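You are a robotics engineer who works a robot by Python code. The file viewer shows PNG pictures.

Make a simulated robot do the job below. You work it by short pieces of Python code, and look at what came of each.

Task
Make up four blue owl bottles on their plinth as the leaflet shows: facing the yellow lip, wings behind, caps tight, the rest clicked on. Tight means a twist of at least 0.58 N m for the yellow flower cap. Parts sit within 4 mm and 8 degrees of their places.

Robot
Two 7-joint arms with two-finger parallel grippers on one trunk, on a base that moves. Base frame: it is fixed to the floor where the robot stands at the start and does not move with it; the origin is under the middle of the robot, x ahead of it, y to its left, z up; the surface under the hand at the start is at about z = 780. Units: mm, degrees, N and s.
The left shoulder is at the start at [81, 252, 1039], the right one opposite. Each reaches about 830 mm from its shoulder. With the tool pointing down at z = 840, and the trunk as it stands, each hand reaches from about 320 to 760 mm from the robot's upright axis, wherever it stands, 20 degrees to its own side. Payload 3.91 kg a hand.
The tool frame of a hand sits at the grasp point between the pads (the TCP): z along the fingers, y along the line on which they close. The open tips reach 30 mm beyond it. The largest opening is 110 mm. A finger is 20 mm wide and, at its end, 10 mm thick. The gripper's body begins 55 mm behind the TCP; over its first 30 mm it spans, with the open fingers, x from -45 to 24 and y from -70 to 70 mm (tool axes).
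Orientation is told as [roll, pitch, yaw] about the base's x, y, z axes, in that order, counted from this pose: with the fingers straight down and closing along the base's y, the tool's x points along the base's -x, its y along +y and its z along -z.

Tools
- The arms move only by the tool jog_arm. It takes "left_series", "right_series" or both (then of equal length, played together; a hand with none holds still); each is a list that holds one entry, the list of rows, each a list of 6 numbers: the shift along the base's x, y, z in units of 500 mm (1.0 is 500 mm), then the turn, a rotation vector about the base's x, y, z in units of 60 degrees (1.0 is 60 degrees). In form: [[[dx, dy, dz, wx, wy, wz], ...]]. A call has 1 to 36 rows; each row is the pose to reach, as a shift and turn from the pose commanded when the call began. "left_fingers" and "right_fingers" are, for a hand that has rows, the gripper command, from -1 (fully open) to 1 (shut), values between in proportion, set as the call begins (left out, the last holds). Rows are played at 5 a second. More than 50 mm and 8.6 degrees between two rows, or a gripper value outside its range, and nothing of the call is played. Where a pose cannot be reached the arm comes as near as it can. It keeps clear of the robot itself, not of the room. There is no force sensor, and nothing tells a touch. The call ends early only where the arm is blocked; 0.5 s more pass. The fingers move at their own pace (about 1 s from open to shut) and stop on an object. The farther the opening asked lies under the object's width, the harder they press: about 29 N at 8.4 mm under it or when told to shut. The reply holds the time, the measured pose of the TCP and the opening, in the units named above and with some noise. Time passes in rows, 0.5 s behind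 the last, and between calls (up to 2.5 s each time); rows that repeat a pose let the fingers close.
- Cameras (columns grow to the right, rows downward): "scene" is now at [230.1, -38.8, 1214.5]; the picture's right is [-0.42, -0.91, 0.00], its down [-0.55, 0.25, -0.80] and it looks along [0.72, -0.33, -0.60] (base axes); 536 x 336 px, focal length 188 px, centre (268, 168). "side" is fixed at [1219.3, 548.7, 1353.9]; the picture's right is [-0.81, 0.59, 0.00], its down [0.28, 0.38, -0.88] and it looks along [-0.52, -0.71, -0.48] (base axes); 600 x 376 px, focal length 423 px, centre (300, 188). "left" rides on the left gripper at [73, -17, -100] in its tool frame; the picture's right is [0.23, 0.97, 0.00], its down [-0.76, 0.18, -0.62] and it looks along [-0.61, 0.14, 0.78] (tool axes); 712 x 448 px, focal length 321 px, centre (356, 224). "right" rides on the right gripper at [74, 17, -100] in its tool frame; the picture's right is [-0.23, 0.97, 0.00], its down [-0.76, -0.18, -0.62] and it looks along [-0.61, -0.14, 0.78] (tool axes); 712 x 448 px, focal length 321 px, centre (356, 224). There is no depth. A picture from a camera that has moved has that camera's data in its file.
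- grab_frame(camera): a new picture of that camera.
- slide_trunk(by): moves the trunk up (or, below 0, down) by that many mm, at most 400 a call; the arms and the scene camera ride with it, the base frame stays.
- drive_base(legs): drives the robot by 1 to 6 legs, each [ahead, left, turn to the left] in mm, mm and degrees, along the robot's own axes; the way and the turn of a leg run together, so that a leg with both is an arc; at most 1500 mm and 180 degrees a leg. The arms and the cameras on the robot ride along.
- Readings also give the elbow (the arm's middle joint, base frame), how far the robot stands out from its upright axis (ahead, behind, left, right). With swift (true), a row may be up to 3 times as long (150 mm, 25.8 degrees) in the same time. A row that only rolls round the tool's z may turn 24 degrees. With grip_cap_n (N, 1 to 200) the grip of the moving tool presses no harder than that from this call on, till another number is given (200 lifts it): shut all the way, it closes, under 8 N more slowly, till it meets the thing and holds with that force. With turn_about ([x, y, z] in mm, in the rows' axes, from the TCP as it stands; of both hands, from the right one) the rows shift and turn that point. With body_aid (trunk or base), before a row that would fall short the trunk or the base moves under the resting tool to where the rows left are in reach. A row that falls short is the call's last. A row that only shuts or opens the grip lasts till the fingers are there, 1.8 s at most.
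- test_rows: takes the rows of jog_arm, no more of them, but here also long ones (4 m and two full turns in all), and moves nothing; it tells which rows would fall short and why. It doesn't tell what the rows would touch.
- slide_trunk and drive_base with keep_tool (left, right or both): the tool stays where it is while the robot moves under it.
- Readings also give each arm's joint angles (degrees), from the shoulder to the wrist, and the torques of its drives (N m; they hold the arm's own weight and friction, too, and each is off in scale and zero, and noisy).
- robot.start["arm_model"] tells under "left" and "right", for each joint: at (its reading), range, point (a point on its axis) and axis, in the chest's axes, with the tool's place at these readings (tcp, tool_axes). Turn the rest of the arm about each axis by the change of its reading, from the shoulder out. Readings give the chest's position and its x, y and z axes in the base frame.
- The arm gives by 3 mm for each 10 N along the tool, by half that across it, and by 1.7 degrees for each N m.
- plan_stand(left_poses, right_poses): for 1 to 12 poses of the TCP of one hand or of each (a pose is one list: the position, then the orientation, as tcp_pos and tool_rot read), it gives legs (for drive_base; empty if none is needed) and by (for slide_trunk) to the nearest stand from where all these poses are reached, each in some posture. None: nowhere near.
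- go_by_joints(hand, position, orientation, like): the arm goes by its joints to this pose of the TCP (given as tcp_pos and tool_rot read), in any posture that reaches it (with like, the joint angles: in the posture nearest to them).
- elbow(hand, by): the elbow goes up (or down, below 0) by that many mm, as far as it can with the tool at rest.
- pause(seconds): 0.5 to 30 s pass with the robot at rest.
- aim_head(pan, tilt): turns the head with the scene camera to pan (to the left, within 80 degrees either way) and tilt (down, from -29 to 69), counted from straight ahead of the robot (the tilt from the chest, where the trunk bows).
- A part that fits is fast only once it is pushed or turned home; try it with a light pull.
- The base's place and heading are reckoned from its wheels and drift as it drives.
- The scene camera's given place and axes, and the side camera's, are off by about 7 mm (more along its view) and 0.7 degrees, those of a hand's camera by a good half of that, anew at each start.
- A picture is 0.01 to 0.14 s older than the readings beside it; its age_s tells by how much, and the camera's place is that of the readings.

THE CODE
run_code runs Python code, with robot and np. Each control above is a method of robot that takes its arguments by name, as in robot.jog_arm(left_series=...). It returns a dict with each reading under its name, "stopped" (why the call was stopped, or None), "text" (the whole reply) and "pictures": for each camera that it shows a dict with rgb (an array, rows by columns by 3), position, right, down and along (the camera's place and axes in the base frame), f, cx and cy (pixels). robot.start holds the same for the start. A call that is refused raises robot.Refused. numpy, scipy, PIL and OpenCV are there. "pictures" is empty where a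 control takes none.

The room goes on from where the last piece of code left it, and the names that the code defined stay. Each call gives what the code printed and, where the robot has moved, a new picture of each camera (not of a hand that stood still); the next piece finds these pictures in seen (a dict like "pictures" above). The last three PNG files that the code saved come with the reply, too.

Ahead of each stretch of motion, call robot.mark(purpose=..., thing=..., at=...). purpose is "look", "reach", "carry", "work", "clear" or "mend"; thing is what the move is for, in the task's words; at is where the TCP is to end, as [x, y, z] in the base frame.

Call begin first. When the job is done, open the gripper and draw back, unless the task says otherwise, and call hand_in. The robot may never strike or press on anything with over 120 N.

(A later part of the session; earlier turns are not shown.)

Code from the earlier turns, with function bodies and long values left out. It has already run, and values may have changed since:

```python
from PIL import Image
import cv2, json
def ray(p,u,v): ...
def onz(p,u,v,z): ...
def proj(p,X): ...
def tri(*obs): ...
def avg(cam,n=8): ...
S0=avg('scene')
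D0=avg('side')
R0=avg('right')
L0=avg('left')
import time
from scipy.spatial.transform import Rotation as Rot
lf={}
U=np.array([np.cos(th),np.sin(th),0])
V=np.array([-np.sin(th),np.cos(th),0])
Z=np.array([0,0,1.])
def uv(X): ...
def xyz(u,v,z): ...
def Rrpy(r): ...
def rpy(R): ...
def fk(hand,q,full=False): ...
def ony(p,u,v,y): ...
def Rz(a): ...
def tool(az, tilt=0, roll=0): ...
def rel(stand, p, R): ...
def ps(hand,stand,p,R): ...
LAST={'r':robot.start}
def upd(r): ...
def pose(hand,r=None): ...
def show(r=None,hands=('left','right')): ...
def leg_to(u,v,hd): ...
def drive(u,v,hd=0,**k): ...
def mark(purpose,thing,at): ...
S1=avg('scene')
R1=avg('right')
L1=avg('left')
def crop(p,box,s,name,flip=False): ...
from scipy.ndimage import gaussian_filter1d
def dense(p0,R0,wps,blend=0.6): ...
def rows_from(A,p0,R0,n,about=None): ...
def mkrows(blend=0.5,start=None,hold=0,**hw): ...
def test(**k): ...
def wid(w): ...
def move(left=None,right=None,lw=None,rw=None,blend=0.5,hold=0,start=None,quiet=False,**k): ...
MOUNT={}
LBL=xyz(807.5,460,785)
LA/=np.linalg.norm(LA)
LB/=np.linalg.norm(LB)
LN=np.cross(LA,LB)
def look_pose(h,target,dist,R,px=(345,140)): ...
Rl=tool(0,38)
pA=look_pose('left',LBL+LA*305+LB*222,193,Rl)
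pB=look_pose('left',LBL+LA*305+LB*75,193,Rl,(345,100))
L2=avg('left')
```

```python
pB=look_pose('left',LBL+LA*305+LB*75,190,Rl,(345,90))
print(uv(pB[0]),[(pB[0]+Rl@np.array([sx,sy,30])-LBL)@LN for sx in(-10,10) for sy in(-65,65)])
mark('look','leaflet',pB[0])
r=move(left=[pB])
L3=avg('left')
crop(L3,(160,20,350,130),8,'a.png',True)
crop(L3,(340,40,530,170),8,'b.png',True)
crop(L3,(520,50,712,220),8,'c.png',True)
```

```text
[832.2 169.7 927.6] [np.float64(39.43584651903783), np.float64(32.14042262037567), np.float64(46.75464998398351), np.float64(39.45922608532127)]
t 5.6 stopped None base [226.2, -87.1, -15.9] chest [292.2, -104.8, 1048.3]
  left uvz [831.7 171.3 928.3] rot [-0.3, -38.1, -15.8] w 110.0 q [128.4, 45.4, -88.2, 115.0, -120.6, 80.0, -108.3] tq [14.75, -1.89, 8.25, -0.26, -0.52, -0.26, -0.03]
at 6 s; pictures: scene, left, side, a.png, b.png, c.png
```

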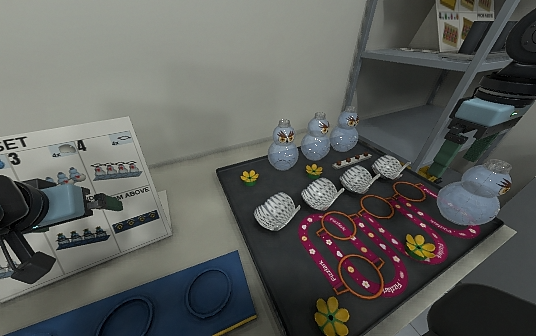

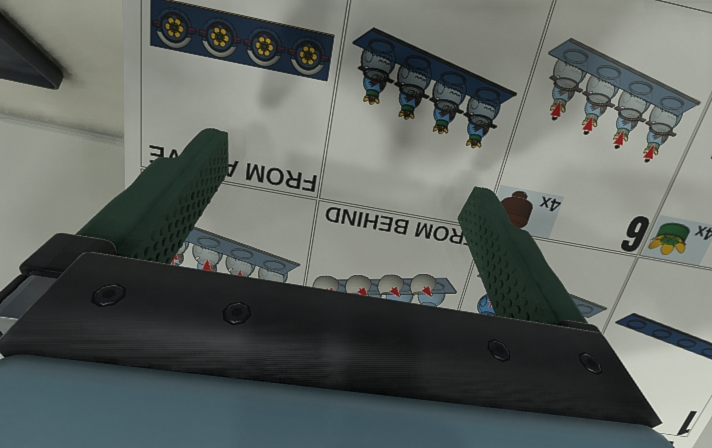

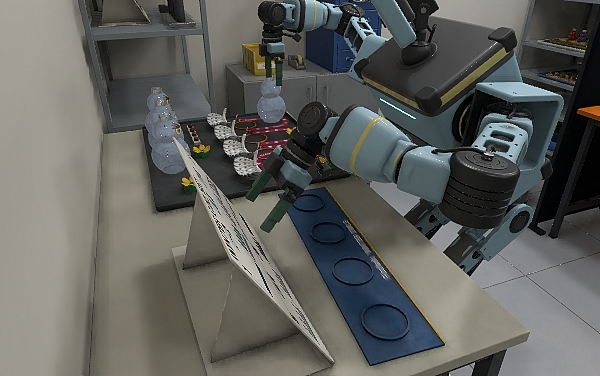

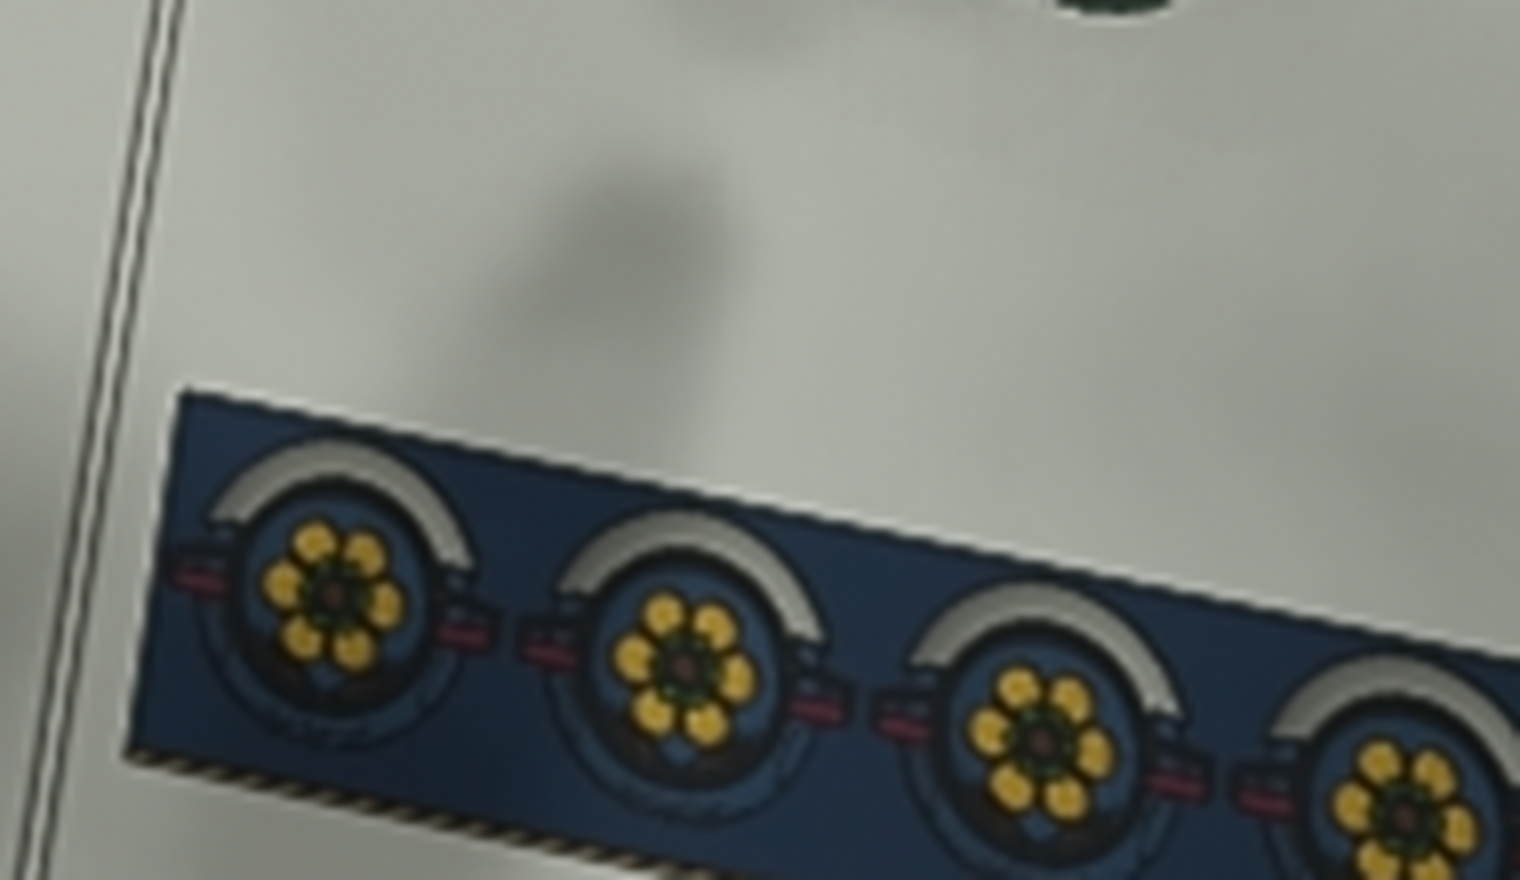

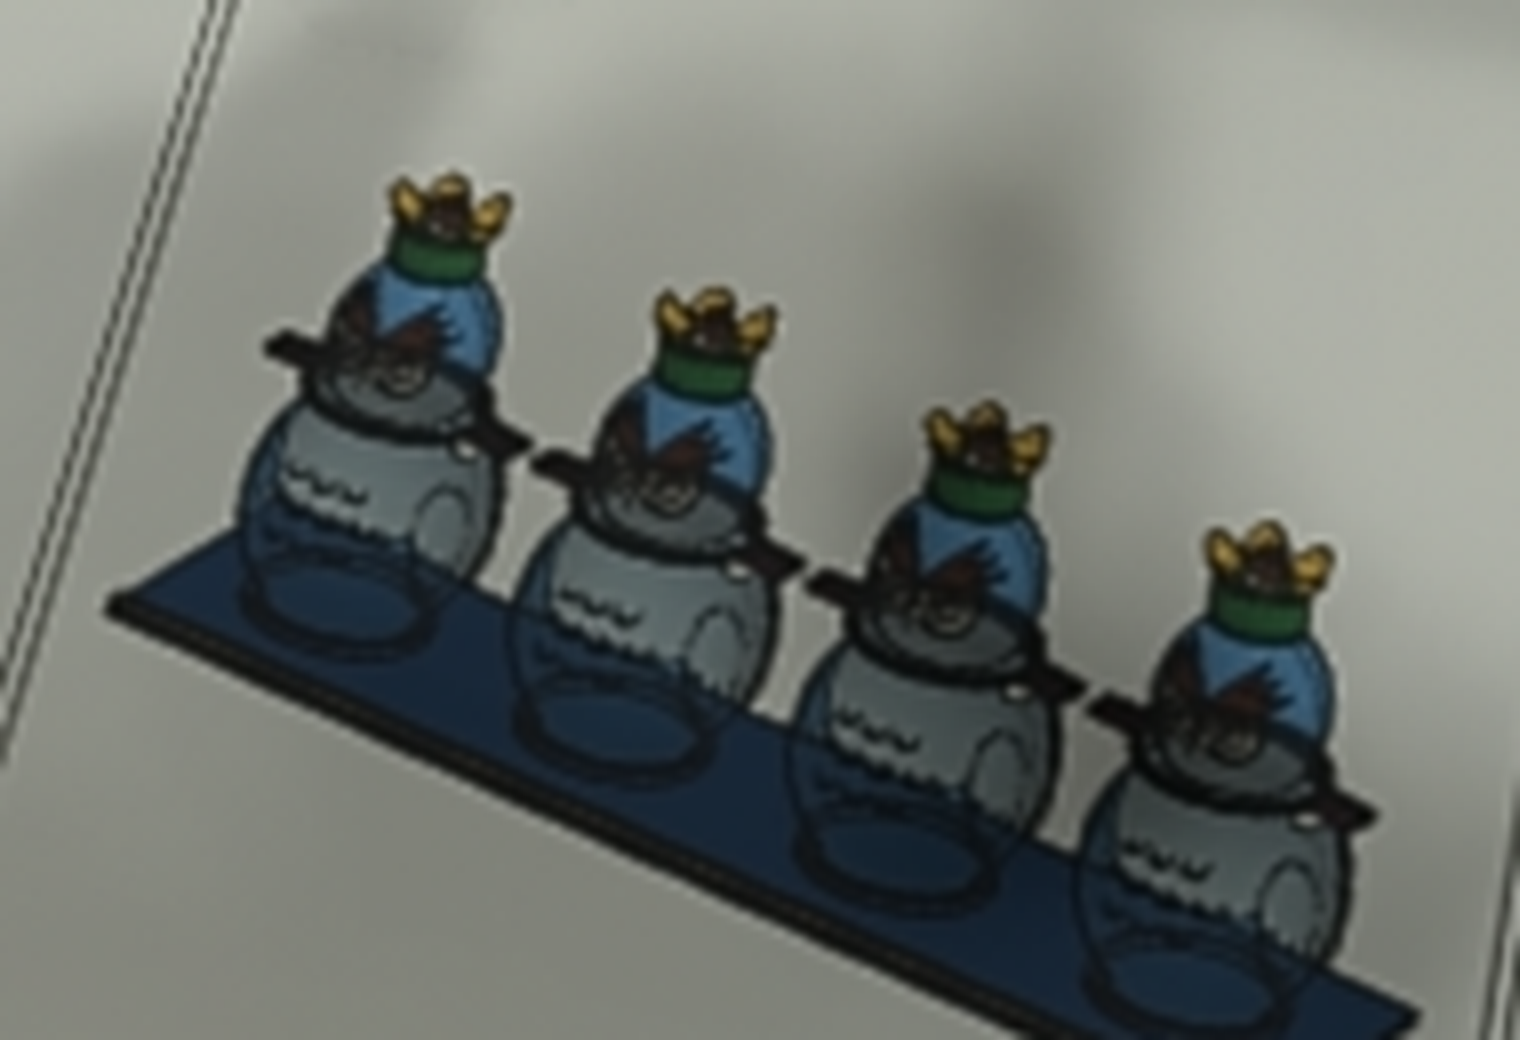

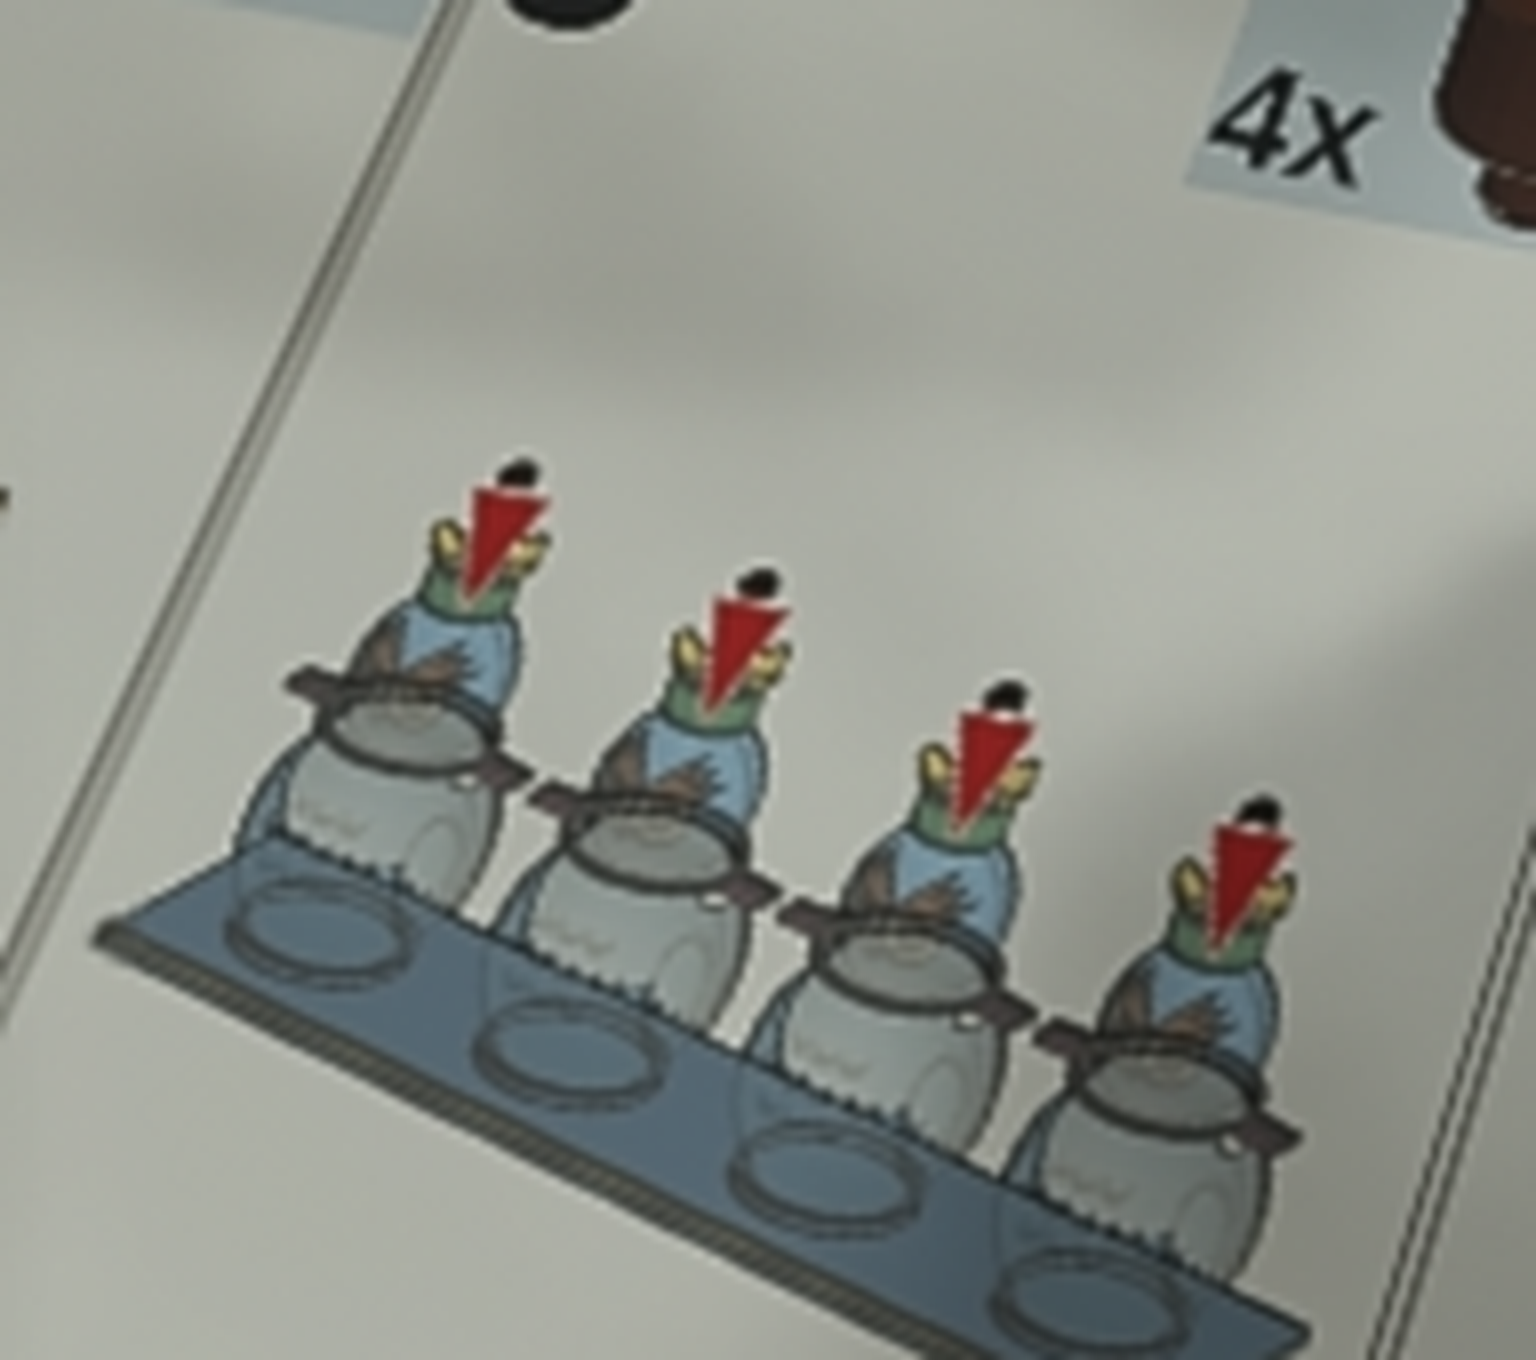

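```python
fr=[robot.grab_frame(camera='right') for i in range(6)]
print(list(fr[0].keys()))
for f in fr: print(f['pictures']['right']['position'],np.round(f['pictures']['right']['along']*1000,1),f.get('right_tcp_pos'),f.get('right_tool_rot'),f.get('right_joint torques'),f.get('right_gripper_width'),f.get('time'))
def rectify(p,O,A,B,a0,a1,b0,b1,s):
    aa,bb=np.meshgrid(np.arange(a0,a1,1/s),np.arange(b1,b0,-1/s))
    X=O+aa[...,None]*A+bb[...,None]*B; q=proj(p,X).astype(np.float32)
    return cv2.remap(p['rgb'],q[...,0]-0.5,q[...,1]-0.5,cv2.INTER_LANCZOS4)
im=rectify(L3,LBL,LA,LB,310,425,45,100,14)
im=(np.clip(im/255.,0,1)**0.6*255).astype(np.uint8)
Image.fromarray(im).save('a.png')
```

```text
['stopped', 'text', 'taken', 'pictures']
[ 369.1 -635.5 1108.6] [ 547.4 -300.5 -781.1] None None None None None
[ 369.1 -635.5 1108.6] [ 547.4 -300.5 -781.1] None None None None None
[ 369.1 -635.5 1108.6] [ 547.4 -300.5 -781.1] None None None None None
[ 369.1 -635.5 1108.6] [ 547.4 -300.5 -781.1] None None None None None
[ 369.1 -635.5 1108.6] [ 547.4 -300.5 -781.1] None None None None None
[ 369.1 -635.5 1108.6] [ 547.4 -300.5 -781.1] None None None None None
at 6 s; pictures: a.png
```

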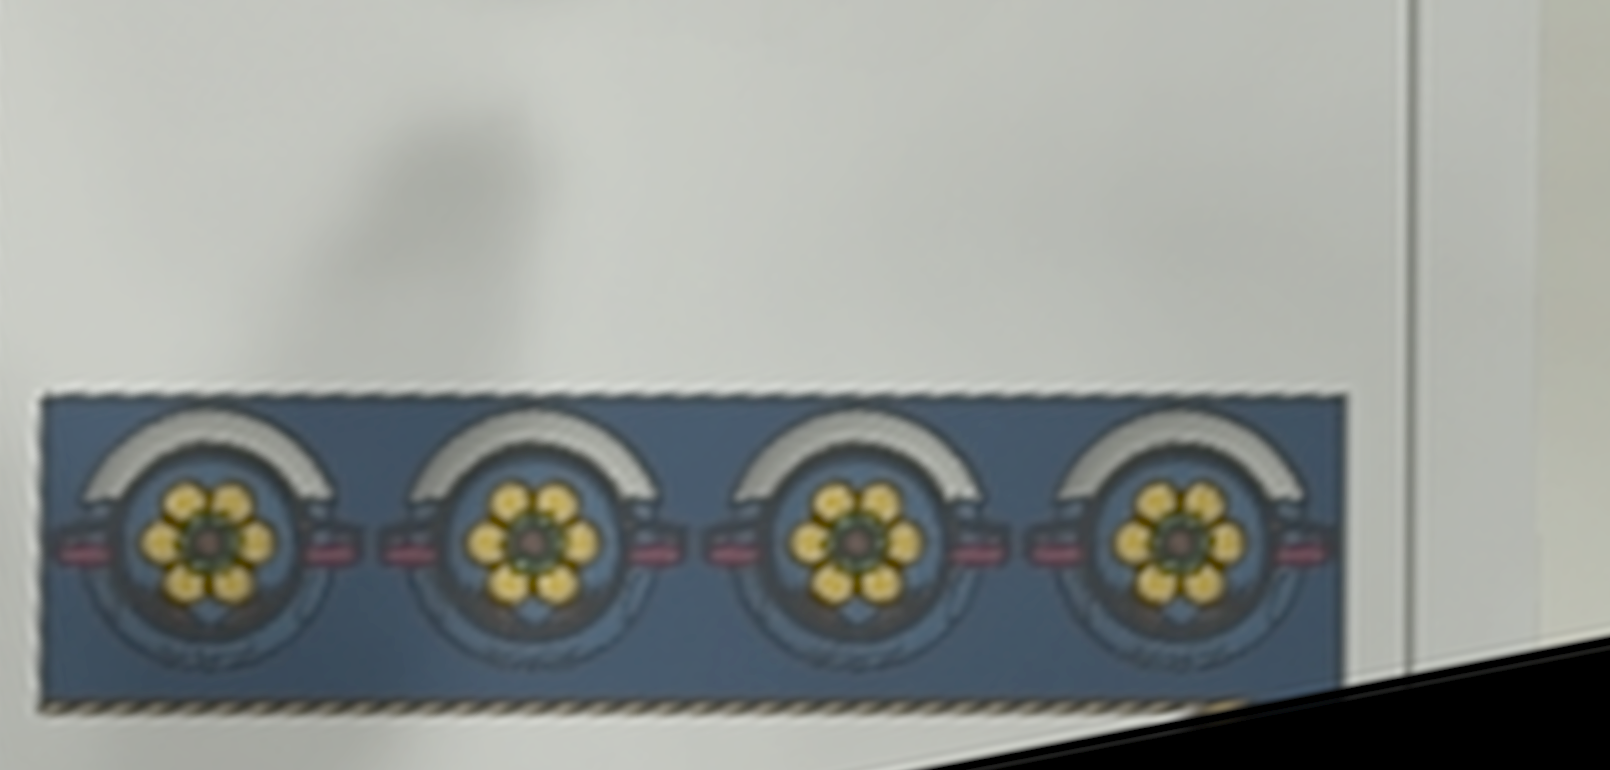

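```python
print(R1['position'],R1['along']*1000, S1['position'],S1['along']*1000)
s=robot.grab_frame(camera='scene'); print(s['pictures']['scene']['position'],s['pictures']['scene']['along']*1000,s['taken'],s['text'])
print(LAST['r']['right_tcp_pos'],LAST['r']['right_tool_rot'])
for h,c in (('right',fr[0]['pictures']['right']),('left',L3)):
    p,R=pose(h); print(R.T@(c['position']-p),np.round((R.T@np.stack([c['right'],c['down'],c['along']],1)).T,4).tolist())
print({k:v for k,v in LAST['r']['pictures'].items() if 0}, LAST['r']['pictures'].keys())
from scipy.optimize import least_squares
from scipy.ndimage import map_coordinates, gaussian_filter
def sil(p,c,r,n=90):
    o=np.array(p['position'],float); d=c-o; L=np.linalg.norm(d); d=d/L
    a=np.cross(d,[0,0,1.]); a/=np.linalg.norm(a); b=np.cross(d,a); t=np.linspace(0,2*np.pi,n,endpoint=False)
    return c-d*r*r/L+r*np.sqrt(1-r*r/L/L)*(np.cos(t)[:,None]*a+np.sin(t)[:,None]*b)
def circ(c,r,n=90,ax=None):
    ax=Z if ax is None else ax
    a=np.cross(ax,[0.3,0.9,0.1]);a/=np.linalg.norm(a);b=np.cross(ax,a);t=np.linspace(0,2*np.pi,n,endpoint=False)
    return np.asarray(c,float)+r*(np.cos(t)[:,None]*a+np.sin(t)[:,None]*b)
from PIL import ImageDraw
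def overlay(p,sets,box,s,name,flip=False,gamma=1.0,rad=1.2):
    a=np.asarray(p['rgb']); a=(255*(a/255.)**gamma).astype(np.uint8)
    im=Image.fromarray(a).crop(box); im=im.resize((int(im.width*s),int(im.height*s)),Image.LANCZOS); dr=ImageDraw.Draw(im)
    cols=['red','lime','yellow','cyan','magenta','orange','white']
    for i,X in enumerate(sets):
        X=np.atleast_2d(X); q=proj(p,X) if X.shape[1]==3 else X
        for u,v in q:
            x=(u-box[0])*s;y=(v-box[1])*s; dr.ellipse([x-rad,y-rad,x+rad,y+rad],fill=cols[i%7])
    if flip: im=im.rotate(180)
    if name: im.save(name)
    return im
def cone_fit(p,pts):
    D=np.array([ray(p,*q)[1] for q in pts]); w=np.linalg.lstsq(D,np.ones(len(D)),rcond=None)[0]; ca=1/np.linalg.norm(w)
    return w*ca,np.sqrt(1-ca*ca),np.degrees(np.arccos(D@(w*ca))-np.arccos(ca))
fl=lambda x,y:(330-x/4.5,230-y/4.5)
body=[fl(*q) for q in [(356,560),(380,420),(450,335),(560,287),(385,680),(450,795),(600,915),(780,960),(950,920),(1050,810)]]
head=[fl(*q) for q in [(602,380),(630,290),(700,205),(800,155),(900,148),(640,530),(750,650),(880,710),(1288,480),(1265,590)]]
for n,pts in (('body',body),('head',head)):
    d,sn,res=cone_fit(R1,pts); print(n,d,sn,res)
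    o=R1['position']
    for zz in ((835,840,845) if n=='body' else (915,920,925)):
        L=(zz-o[2])/d[2]; print('  ',uv(o+d*L),'r',L*sn)
print('neck top',[uv(onz(R1,*fl(1130,250),z)) for z in (965,970,975)])
```

```text
[ 369.2 -635.5 1108.4] [ 547.  -300.5 -781.4] [ 442.5 -187.5 1214.4] [ 608.6 -513.9 -604.6]
[ 443.1 -187.7 1212.1] [ 608.7 -514.2 -604.2]  taken
[434.8, -672.4, 1008.3] [0.0, 0.0, -15.6]
[  73.2   17.9 -100.3] [[-0.2276, 0.9737, 0.0001], [-0.7605, -0.1776, -0.6245], [-0.608, -0.1422, 0.7811]]
[  74.8  -16.5 -101. ] [[0.2261, 0.9741, -0.0004], [-0.7631, 0.1769, -0.6215], [-0.6053, 0.1408, 0.7834]]
{} dict_keys([])
body [ 0.  -0.5 -0.8] 0.178772472093988 [-0.1  0.2  0.1 -0.1 -0.2 -0.   0.1  0.1  0.1 -0.1]
   [ 581.3 -672.3  835. ] r 57.64923668490303
   [ 580.4 -669.3  840. ] r 56.59493462409646
   [ 579.4 -666.3  845. ] r 55.5406325632899
head [ 0.  -0.7 -0.8] 0.15110971586509128 [-0.  -0.1 -0.   0.1 -0.   0.   0.1 -0.  -0.1  0. ]
   [ 579.5 -668.   915. ] r 38.55530332492302
   [ 578.2 -663.9  920. ] r 37.55852712727764
   [ 577.  -659.8  925. ] r 36.56175092963227
neck top [array([ 579.2, -664.9,  965. ]), array([ 577.5, -659.4,  970. ]), array([ 575.8, -654. ,  975. ])]
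at 6 s; pictures: none, as the robot has not moved
```

```python
PICS=[]   # (cam, epoch, picture, label)
EP=[1]
def snap(cam,label,n=6):
    p=avg(cam,n); p['cam']=cam; p['ep']=EP[0]; p['label']=label; PICS.append(p)
    if cam in('left','right'):
        p['tcp']=pose(cam); p['w']=LAST['r'][cam+'_gripper_width']
    return p
for p,c,e,l in ((S0,'scene',0,'S0'),(R0,'right',0,'R0'),(L0,'left',0,'L0'),(D0,'side',0,'D0'),(S1,'scene',1,'S1'),(R1,'right',1,'R1'),(L1,'left',1,'L1'),(L2,'left',1,'L2'),(L3,'left',1,'L3')):
    p['cam']=c;p['ep']=e;p['label']=l;PICS.append(p)
Rg=tool(0,15)
pre=xyz(579,-665,922)-Rg[:,2]*100
lsb=(xyz(600,380,1040),tool(-25,30))
wl=[(xyz(720,240,1010),tool(-10,35)),lsb]
wr=[(xyz(580,-570,1028),tool(0,7)),(pre,Rg)]
test(left=wl,right=wr)
```

```text
10 rows: every row is in reach
at 6 s; pictures: scene, side
```

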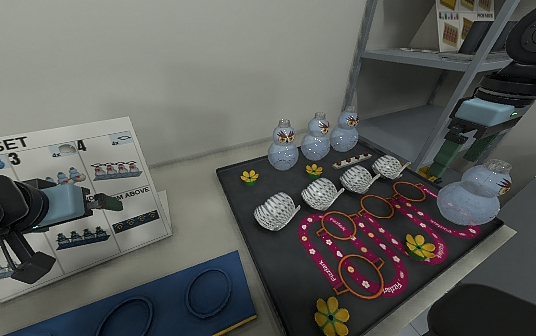

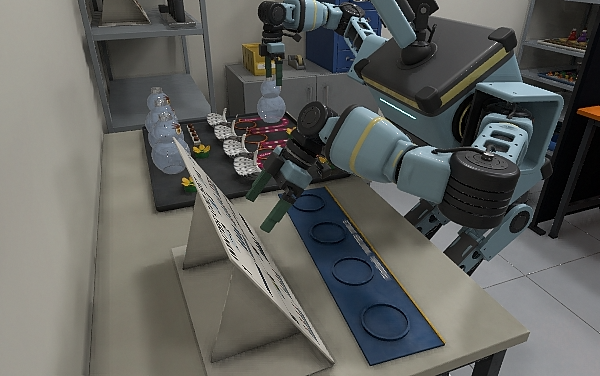

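```python
mark('reach','blue owl bottle',pre)
r=move(left=wl,right=wr)
R2=snap('right','R2');L4=snap('left','L4');S2=snap('scene','S2')
crop(R2,(170,0,560,300),3.5,'a.png',True)
```

```text
t 8.2 stopped None base [226.2, -87.1, -15.9] chest [292.2, -104.7, 1048.3]
  left uvz [ 599.9  380.9 1038.7] rot [0.0, -29.9, -40.8] w 110.0 q [139.3, 99.3, -66.5, 132.2, -70.6, 90.4, -167.6] tq [2.78, -5.24, 5.03, -1.53, -0.15, -0.51, 0.1]
  right uvz [ 555.  -663.7 1018. ] rot [-0.1, -14.8, -16.3] w 109.9 q [87.6, 121.5, -45.6, 99.7, 113.1, -84.2, -12.4] tq [-0.8, 9.32, 7.02, -1.36, 0.1, -0.09, 0.12]
at 8 s; pictures: scene, right, left, side, a.png
```

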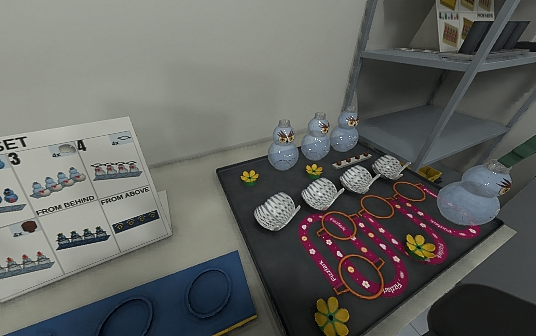

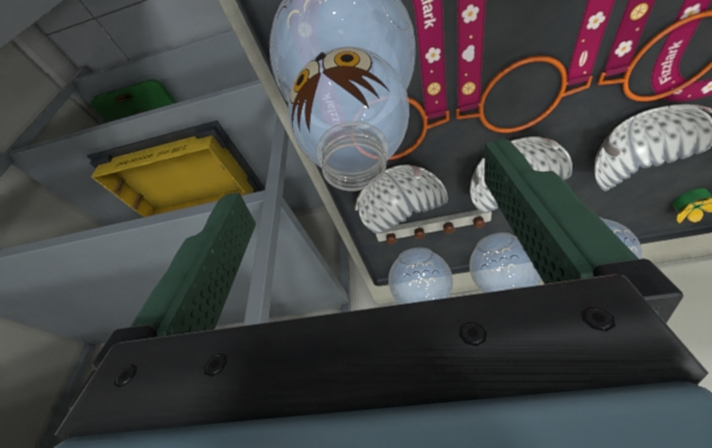

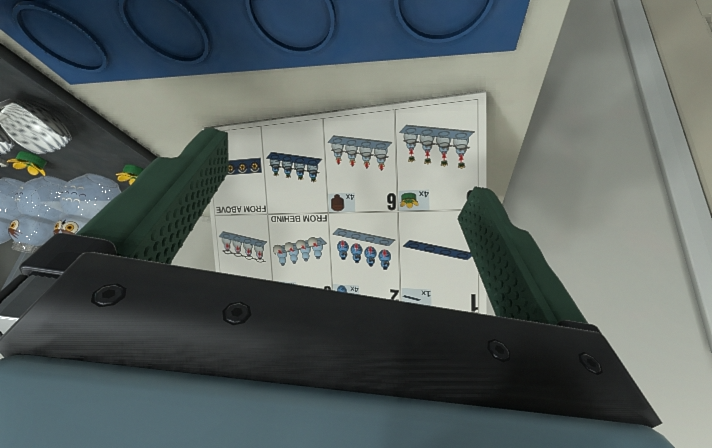

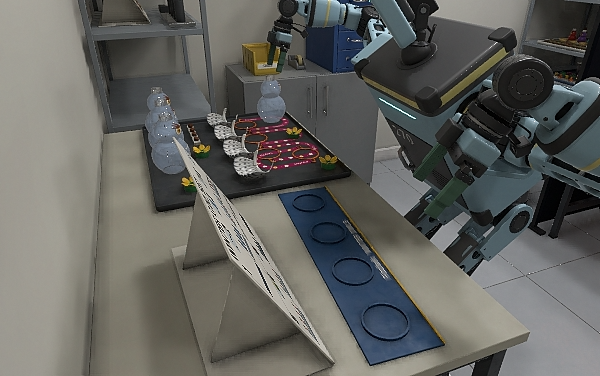

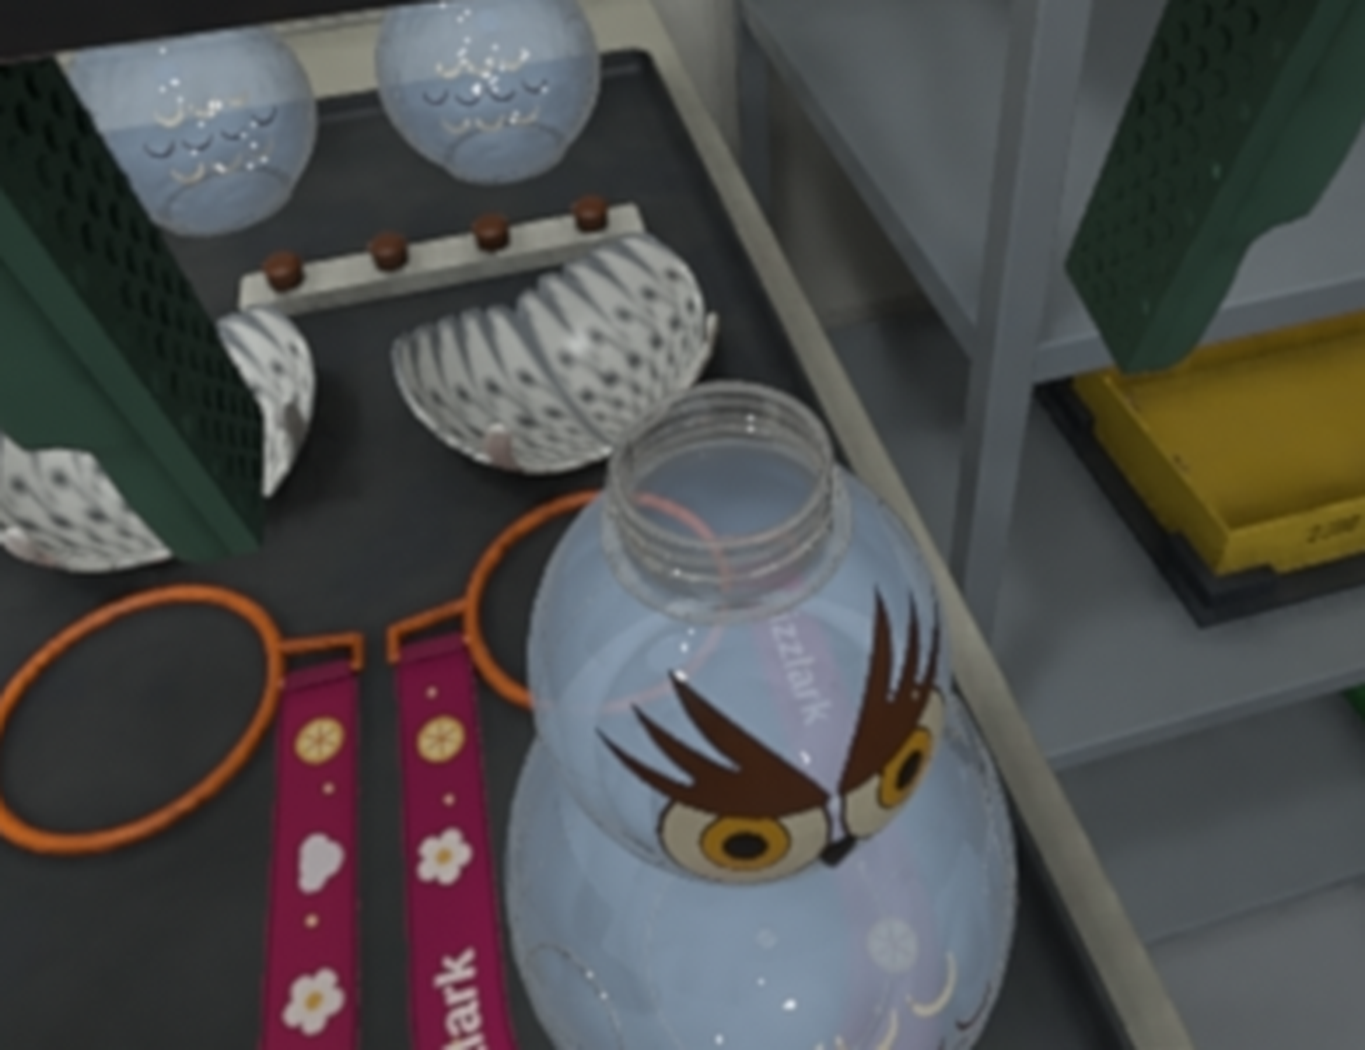

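```python
CAL={c:np.zeros(6) for c in('left','right','scene','side')}   # shift (camera axes, mm), turn (deg)
EPO={0:np.zeros(3),1:np.zeros(3)}     # world = Rz(th)*(reckoned-ctr)+ctr+(dx,dy); epoch 1 is the world
CTR=xyz(600,-100,0)
def cor(p,cal=None,epo=None,world=False):
    c=(cal or CAL)[p['cam']]; Rc=np.stack([p['right'],p['down'],p['along']],1)
    u_,s_,vt=np.linalg.svd(Rc); Rc=u_@vt
    pos=np.array(p['position'],float)+Rc@c[:3]; Rc=Rc@Rot.from_rotvec(np.radians(c[3:])).as_matrix()
    if world and p['cam']!='side':
        e=(epo or EPO)[p['ep']]; B=Rz(e[2]); pos=B@(pos-CTR)+CTR+np.array([e[0],e[1],0]); Rc=B@Rc
    q=dict(p); q.update(position=pos,right=Rc[:,0],down=Rc[:,1],along=Rc[:,2]); return q
def fmask(p):
    # True where the gripper does not hide the room
    m=np.ones(p['rgb'].shape[:2],np.uint8)
    if p['cam'] in('left','right'):
        poly=np.array([(0,448),(0,290),(15,255),(60,228),(150,150),(205,122),(235,128),(235,180),(178,262),(500,305),(452,218),(470,180),(495,184),(590,315),(712,400),(712,448)])
        if p['cam']=='right': poly=np.array([(0,448),(50,420),(100,335),(190,232),(230,188),(258,208),(222,318),(535,282),(478,185),(480,135),(520,135),(560,165),(640,255),(690,285),(712,370),(712,448)])
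        cv2.fillPoly(m,[poly],0)
    return m
def ortho(p,O,A,B,a0,a1,b0,b1,s):
    aa,bb=np.meshgrid(a0+np.arange(int((a1-a0)*s))/s,b0+np.arange(int((b1-b0)*s))/s)
    X=O+aa[...,None]*A+bb[...,None]*B; q=proj(p,X).astype(np.float32)
    front=((X-p['position'])@p['along'])>1
    im=cv2.remap(p['rgb'],q[...,0]-0.5,q[...,1]-0.5,cv2.INTER_CUBIC)
    m=cv2.remap(fmask(p),q[...,0]-0.5,q[...,1]-0.5,cv2.INTER_NEAREST)*front
    return im,m.astype(np.uint8)
def subpix(res):
    _,mx,_,(x,y)=cv2.minMaxLoc(res)
    if x==0 or y==0 or x==res.shape[1]-1 or y==res.shape[0]-1: return None,0
    dx=0.5*(res[y,x-1]-res[y,x+1])/(res[y,x-1]-2*mx+res[y,x+1]); dy=0.5*(res[y-1,x]-res[y+1,x])/(res[y-1,x]-2*mx+res[y+1,x])
    return (x+dx,y+dy),mx
def tracks(pics,O,A,B,box,s,keep=None,hw=9,sr=10,thr=0.85,mind=14,maxn=80):
    a0,a1,b0,b1=box; cs=[cor(p,world=True) for p in pics]; os_=[ortho(c,O,A,B,*box,s) for c in cs]
    g=[cv2.GaussianBlur(cv2.cvtColor(o[0],cv2.COLOR_RGB2GRAY).astype(np.float32),(0,0),0.7*s) for o in os_]
    h=int(hw*s);r=int(sr*s); er=[cv2.erode(o[1],np.ones((2*h+5,2*h+5),np.uint8),borderValue=0) for o in os_]
    used=np.zeros_like(er[0]); out=[]
    for i in range(len(pics)-1):
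        m=er[i]*(1-used)
        if keep is not None: m=m*keep(os_[i][0])
        m[:h+r+1]=0;m[-h-r-1:]=0;m[:,:h+r+1]=0;m[:,-h-r-1:]=0
        cn=cv2.goodFeaturesToTrack(g[i],maxn,0.08,mind*s,mask=m.astype(np.uint8),blockSize=int(3*s)*2+1)
        if cn is None: continue
        for x,y in cn[:,0].astype(int):
            T=g[i][y-h:y+h+1,x-h:x+h+1]; ob=[]
            for j in range(len(pics)):
                if j==i: xx,yy=x,y
                else:
                    if not er[j][y,x]: continue
                    q,sc=subpix(cv2.matchTemplate(g[j][y-h-r:y+h+r+1,x-h-r:x+h+r+1],T,cv2.TM_CCOEFF_NORMED))
                    if sc<thr: continue
                    xx,yy=x-r+q[0],y-r+q[1]
                ob.append((pics[j],proj(cs[j],O+(a0+xx/s)*A+(b0+yy/s)*B)))
            if len(ob)>1:
                out.append(dict(X=O+(a0+x/s)*A+(b0+y/s)*B,obs=ob)); cv2.circle(used,(int(x),int(y)),int(mind*s),1,-1)
    return out,os_
def strap(im):
    im=im.astype(int); m=((im[...,0]>im[...,1]+50)&(im[...,2]>im[...,1]+15)).astype(np.uint8)
    return cv2.erode(cv2.morphologyEx(m,cv2.MORPH_CLOSE,np.ones((31,31),np.uint8)),np.ones((9,9),np.uint8))
TR,os_=tracks([R1,R2,R0,S2],Z*790,U,V,(440,800,-780,-180),2,keep=strap,hw=8,thr=0.88)
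print(len(TR),[(l,sum(any(o[0]['label']==l for o in t['obs']) for t in TR)) for l in('R0','R1','R2','S2')])
Image.fromarray(np.hstack([o[0]*o[1][...,None] for o in os_])).resize((1800,750)).save('a.png')
TL,os2=tracks([L1,L4,L2,L3],LBL,LA,LB,(-10,430,-10,310),2,hw=9,thr=0.85,mind=18,maxn=50)
print(len(TL),[(l,sum(any(o[0]['label']==l for o in t['obs']) for t in TL)) for l in('L1','L2','L3','L4')])
for T in (TR,TL):
    e=[tri(*[(cor(p,world=True),*q) for p,q in t['obs']]) for t in T]
    print(np.median([max(x[1]) for x in e]),np.percentile([x[0][2] for x in e],[10,50,90]))
```

```text
57 [('R0', 52), ('R1', 42), ('R2', 19), ('S2', 48)]
55 [('L1', 25), ('L2', 28), ('L3', 24), ('L4', 53)]
3.8 [787.  790.  793.6]
0.4 [838.  931.8 966.7]
at 8 s; pictures: a.png
```

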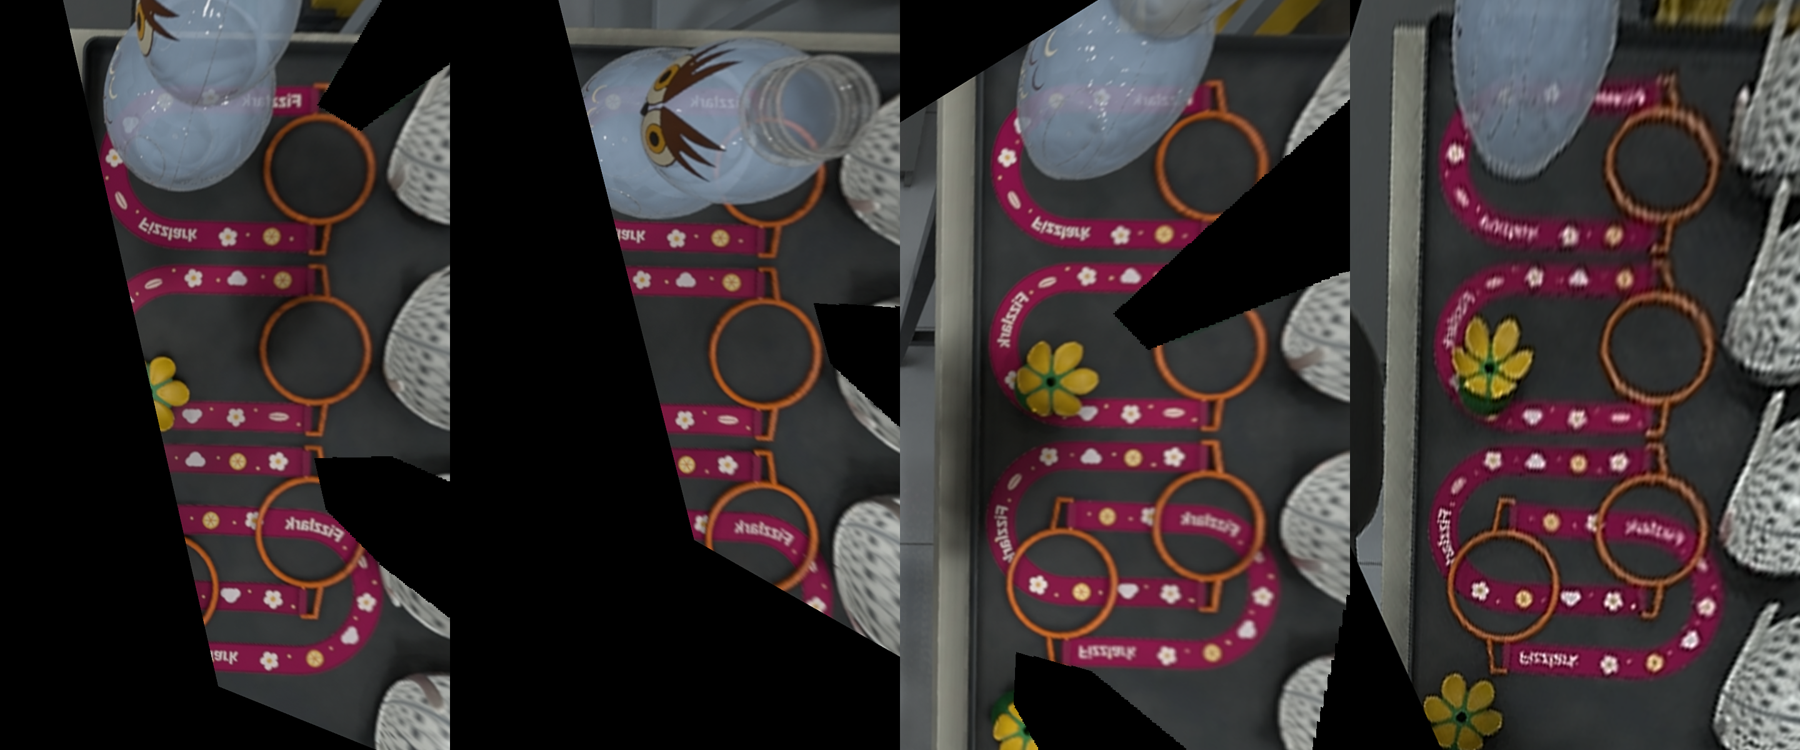

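```python
def BA(T,cams=('left','right','scene'),eps=(0,),extra=None,planar=(),sig=0.3,verbose=True):
    pics={id(p):p for t in T for p,q in t['obs']}; keys=list(pics); kix={k:i for i,k in enumerate(keys)}
    OB={k:([],[]) for k in keys}
    for n,t in enumerate(T):
        for p,q in t['obs']: OB[id(p)][0].append(n);OB[id(p)][1].append(q)
    nc,ne,npc=len(cams),len(eps),len(keys)
    def unpack(x):
        cal=dict(CAL);epo=dict(EPO)
        for i,c in enumerate(cams): cal[c]=x[6*i:6*i+6]
        for i,e in enumerate(eps): epo[e]=x[6*nc+3*i:6*nc+3*i+3]
        o=6*nc+3*ne
        return cal,epo,x[o:o+6*npc].reshape(-1,6),x[o+6*npc:].reshape(-1,3)
    def f(x,split=False):
        cal,epo,dp,X=unpack(x); r=[];d={}
        for k in keys:
            p=pics[k]; c2=dict(cal); c2[p['cam']]=cal[p['cam']]+dp[kix[k]]
            e=proj(cor(p,c2,epo,True),X[OB[k][0]])-np.array(OB[k][1]); d[p['label']]=round(float(np.sqrt((e**2).mean())),2)
            e=e.ravel()/sig; r.append(np.sign(e)*np.sqrt(2*4*(np.sqrt(1+e*e/4)-1)))
        if split: return d
        for c in cams: r.append(cal[c]/(np.array([3,3,3,.4,.4,.4]) if c in('left','right') else np.array([5,5,8,.6,.6,.6])))
        for e in eps: r.append(epo[e]/np.array([15,15,1.5]))
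        r.append((dp/np.array([.25,.25,.25,.04,.04,.04])).ravel())
        for idx,tol in planar: r.append((X[idx,2]-X[idx,2].mean())/tol)
        if extra: r.append(extra(cal))
        return np.concatenate(r)
    x0=np.concatenate([CAL[c] for c in cams]+[EPO[e] for e in eps]+[np.zeros(6*npc)]+[t['X'] for t in T])
    s=least_squares(f,x0,method='trf',x_scale='jac',max_nfev=30)
    cal,epo,dp,X=unpack(s.x); cov=np.linalg.pinv(s.jac.T@s.jac); sd=np.sqrt(np.diag(cov))
    if verbose:
        for i,c in enumerate(cams): print(c,np.round(cal[c],2).tolist(),'+-',np.round(sd[6*i:6*i+6],2).tolist())
        print({e:np.round(epo[e],2).tolist() for e in eps},f(s.x,True))
    return cal,epo,X
t0=time.time()
cal,epo,X=BA(TR+TL,planar=[(np.arange(len(TR)),0.8)])
print(time.time()-t0,np.percentile(X[:len(TR),2],[10,50,90]))
MT={'left':np.array([73.5,-17.1,-100.5]),'right':np.array([73.6,17.2,-100.5])}
MR={}
for h,sg in(('left',1),('right',-1)):
    M=np.array([[sg*0.2272,0.9738,0],[-0.7612,sg*0.1776,-0.6237],[-0.6074,sg*0.1417,0.7817]]).T; u_,s_,vt=np.linalg.svd(M); MR[h]=u_@vt
def toolcam(p,cal=None):
    q=dict(p); h=p['cam']; q.update(position=MT[h],right=MR[h][:,0],down=MR[h][:,1],along=MR[h][:,2]); return cor(q,cal)
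tips=np.array([[sx,sy,z] for sx in(-10,10) for sy in(-55,55) for z in (30,20,10,0,-10,-20,-30)]+[[sx,sy,30] for sx in(-10,10) for sy in(-65,65)],float)
ims=[]
for p,boxes in((R2,[(180,180,280,280),(465,125,565,225)]),(L4,[(150,115,250,215),(440,175,540,275)])):
    ims.append(np.hstack([np.array(overlay(toolcam(p),[tips,proj(toolcam(p,cal),tips)],b,6,None,gamma=0.6,rad=2)) for b in boxes]))
Image.fromarray(np.vstack(ims)).save('a.png')
```

```text
left [-1.94, -3.13, 3.21, 0.13, 0.09, -0.61] +- [1.74, 1.31, 0.97, 0.11, 0.08, 0.15]
right [1.93, -3.63, 1.69, -0.03, -0.42, -0.16] +- [2.62, 2.14, 2.2, 0.16, 0.17, 0.18]
scene [4.86, 1.79, 12.74, 0.28, 0.04, 0.39] +- [2.78, 2.73, 2.94, 0.2, 0.24, 0.17]
{0: [1.01, 2.8, 0.56]} {'R1': 0.09, 'R0': 0.11, 'S2': 0.09, 'R2': 0.11, 'L1': 0.07, 'L4': 0.06, 'L3': 0.03, 'L2': 0.02}
6.635100603103638 [787.2 787.4 787.8]
at 8 s; pictures: a.png
```

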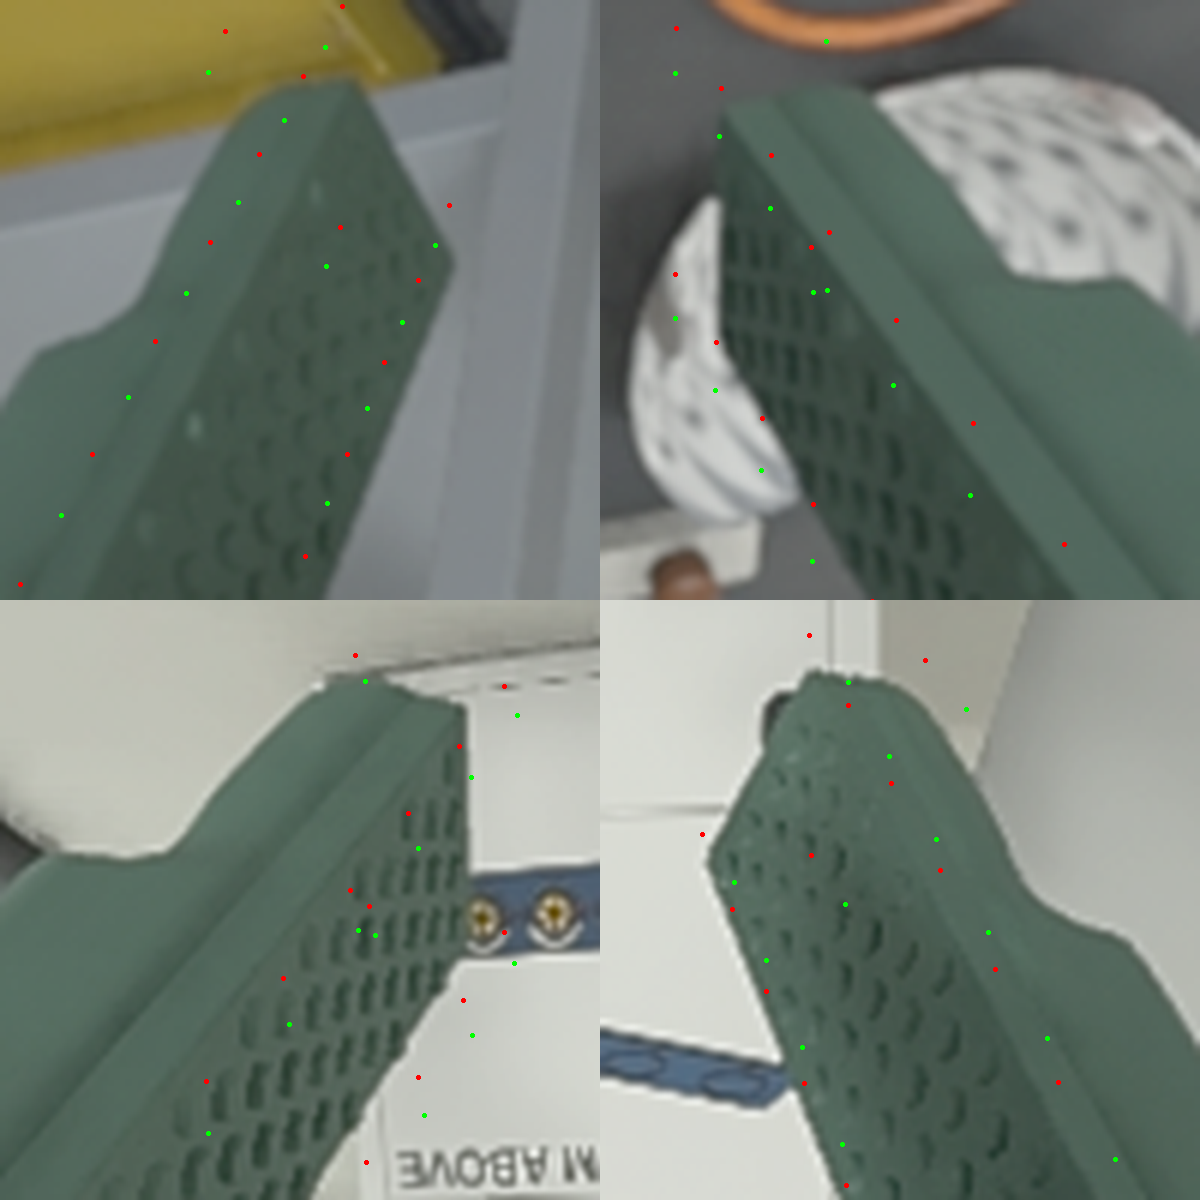

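```python
FC={'right':[(238.7,193.8),(255.8,224.0),(485.7,142.2),(485.2,182.2)],'left':[(227.8,132.8),(228,173),(475,186.7),(458,218.7)]}
def fres(cal,hx,zt=30,hy=55):
    Xf=np.array([[hx,-hy,zt],[-hx,-hy,zt],[hx,hy,zt],[-hx,hy,zt]])
    return np.concatenate([(proj(toolcam(dict(cam=h,f=321.3,cx=356,cy=224),cal),Xf)-np.array(FC[h])).ravel() for h in('left','right')])
def g(x):
    c=dict(CAL);c['left']=np.r_[x[0:3],cal['left'][3:]];c['right']=np.r_[x[3:6],cal['right'][3:]]; return fres(c,x[6])
s=least_squares(g,np.r_[np.zeros(6),9]); print(np.round(s.x,2).tolist(),np.round(s.fun,1))
HX=s.x[6]
cal,epo,X=BA(TR+TL,planar=[(np.arange(len(TR)),0.8)],extra=lambda c:fres(c,HX)/1.2)
print(np.round(fres(cal,HX),1),np.percentile(X[:len(TR),2],[10,50,90]))
```

```text
[1.07, -2.22, 4.22, -0.63, -5.9, 3.76, 9.49] [ 0.1 -0.4  0.1 -0.8  0.2  0.7 -0.5  0.6 -0.1 -0.4  0.1  0.7  0.1  0.3 -0.1 -0.6]
left [1.09, -2.16, 3.92, 0.13, 0.06, -0.53] +- [0.35, 0.38, 0.52, 0.1, 0.07, 0.12]
right [-0.86, -5.84, 3.48, -0.04, -0.33, -0.21] +- [0.44, 0.49, 0.67, 0.16, 0.13, 0.12]
scene [7.99, 3.76, 14.02, 0.23, -0.05, 0.34] +- [1.74, 2.04, 2.19, 0.2, 0.2, 0.14]
{0: [0.19, 2.93, 0.57]} {'R1': 0.09, 'R0': 0.11, 'S2': 0.09, 'R2': 0.11, 'L1': 0.07, 'L4': 0.06, 'L3': 0.03, 'L2': 0.02}
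[ 0.5 -0.2  0.5 -0.6  0.1  0.5 -0.5  0.4  0.1 -0.7  0.2  0.4 -0.2  0.4 -0.4 -0.6] [784.6 784.8 785.2]
at 8 s; pictures: none, as the robot has not moved
```

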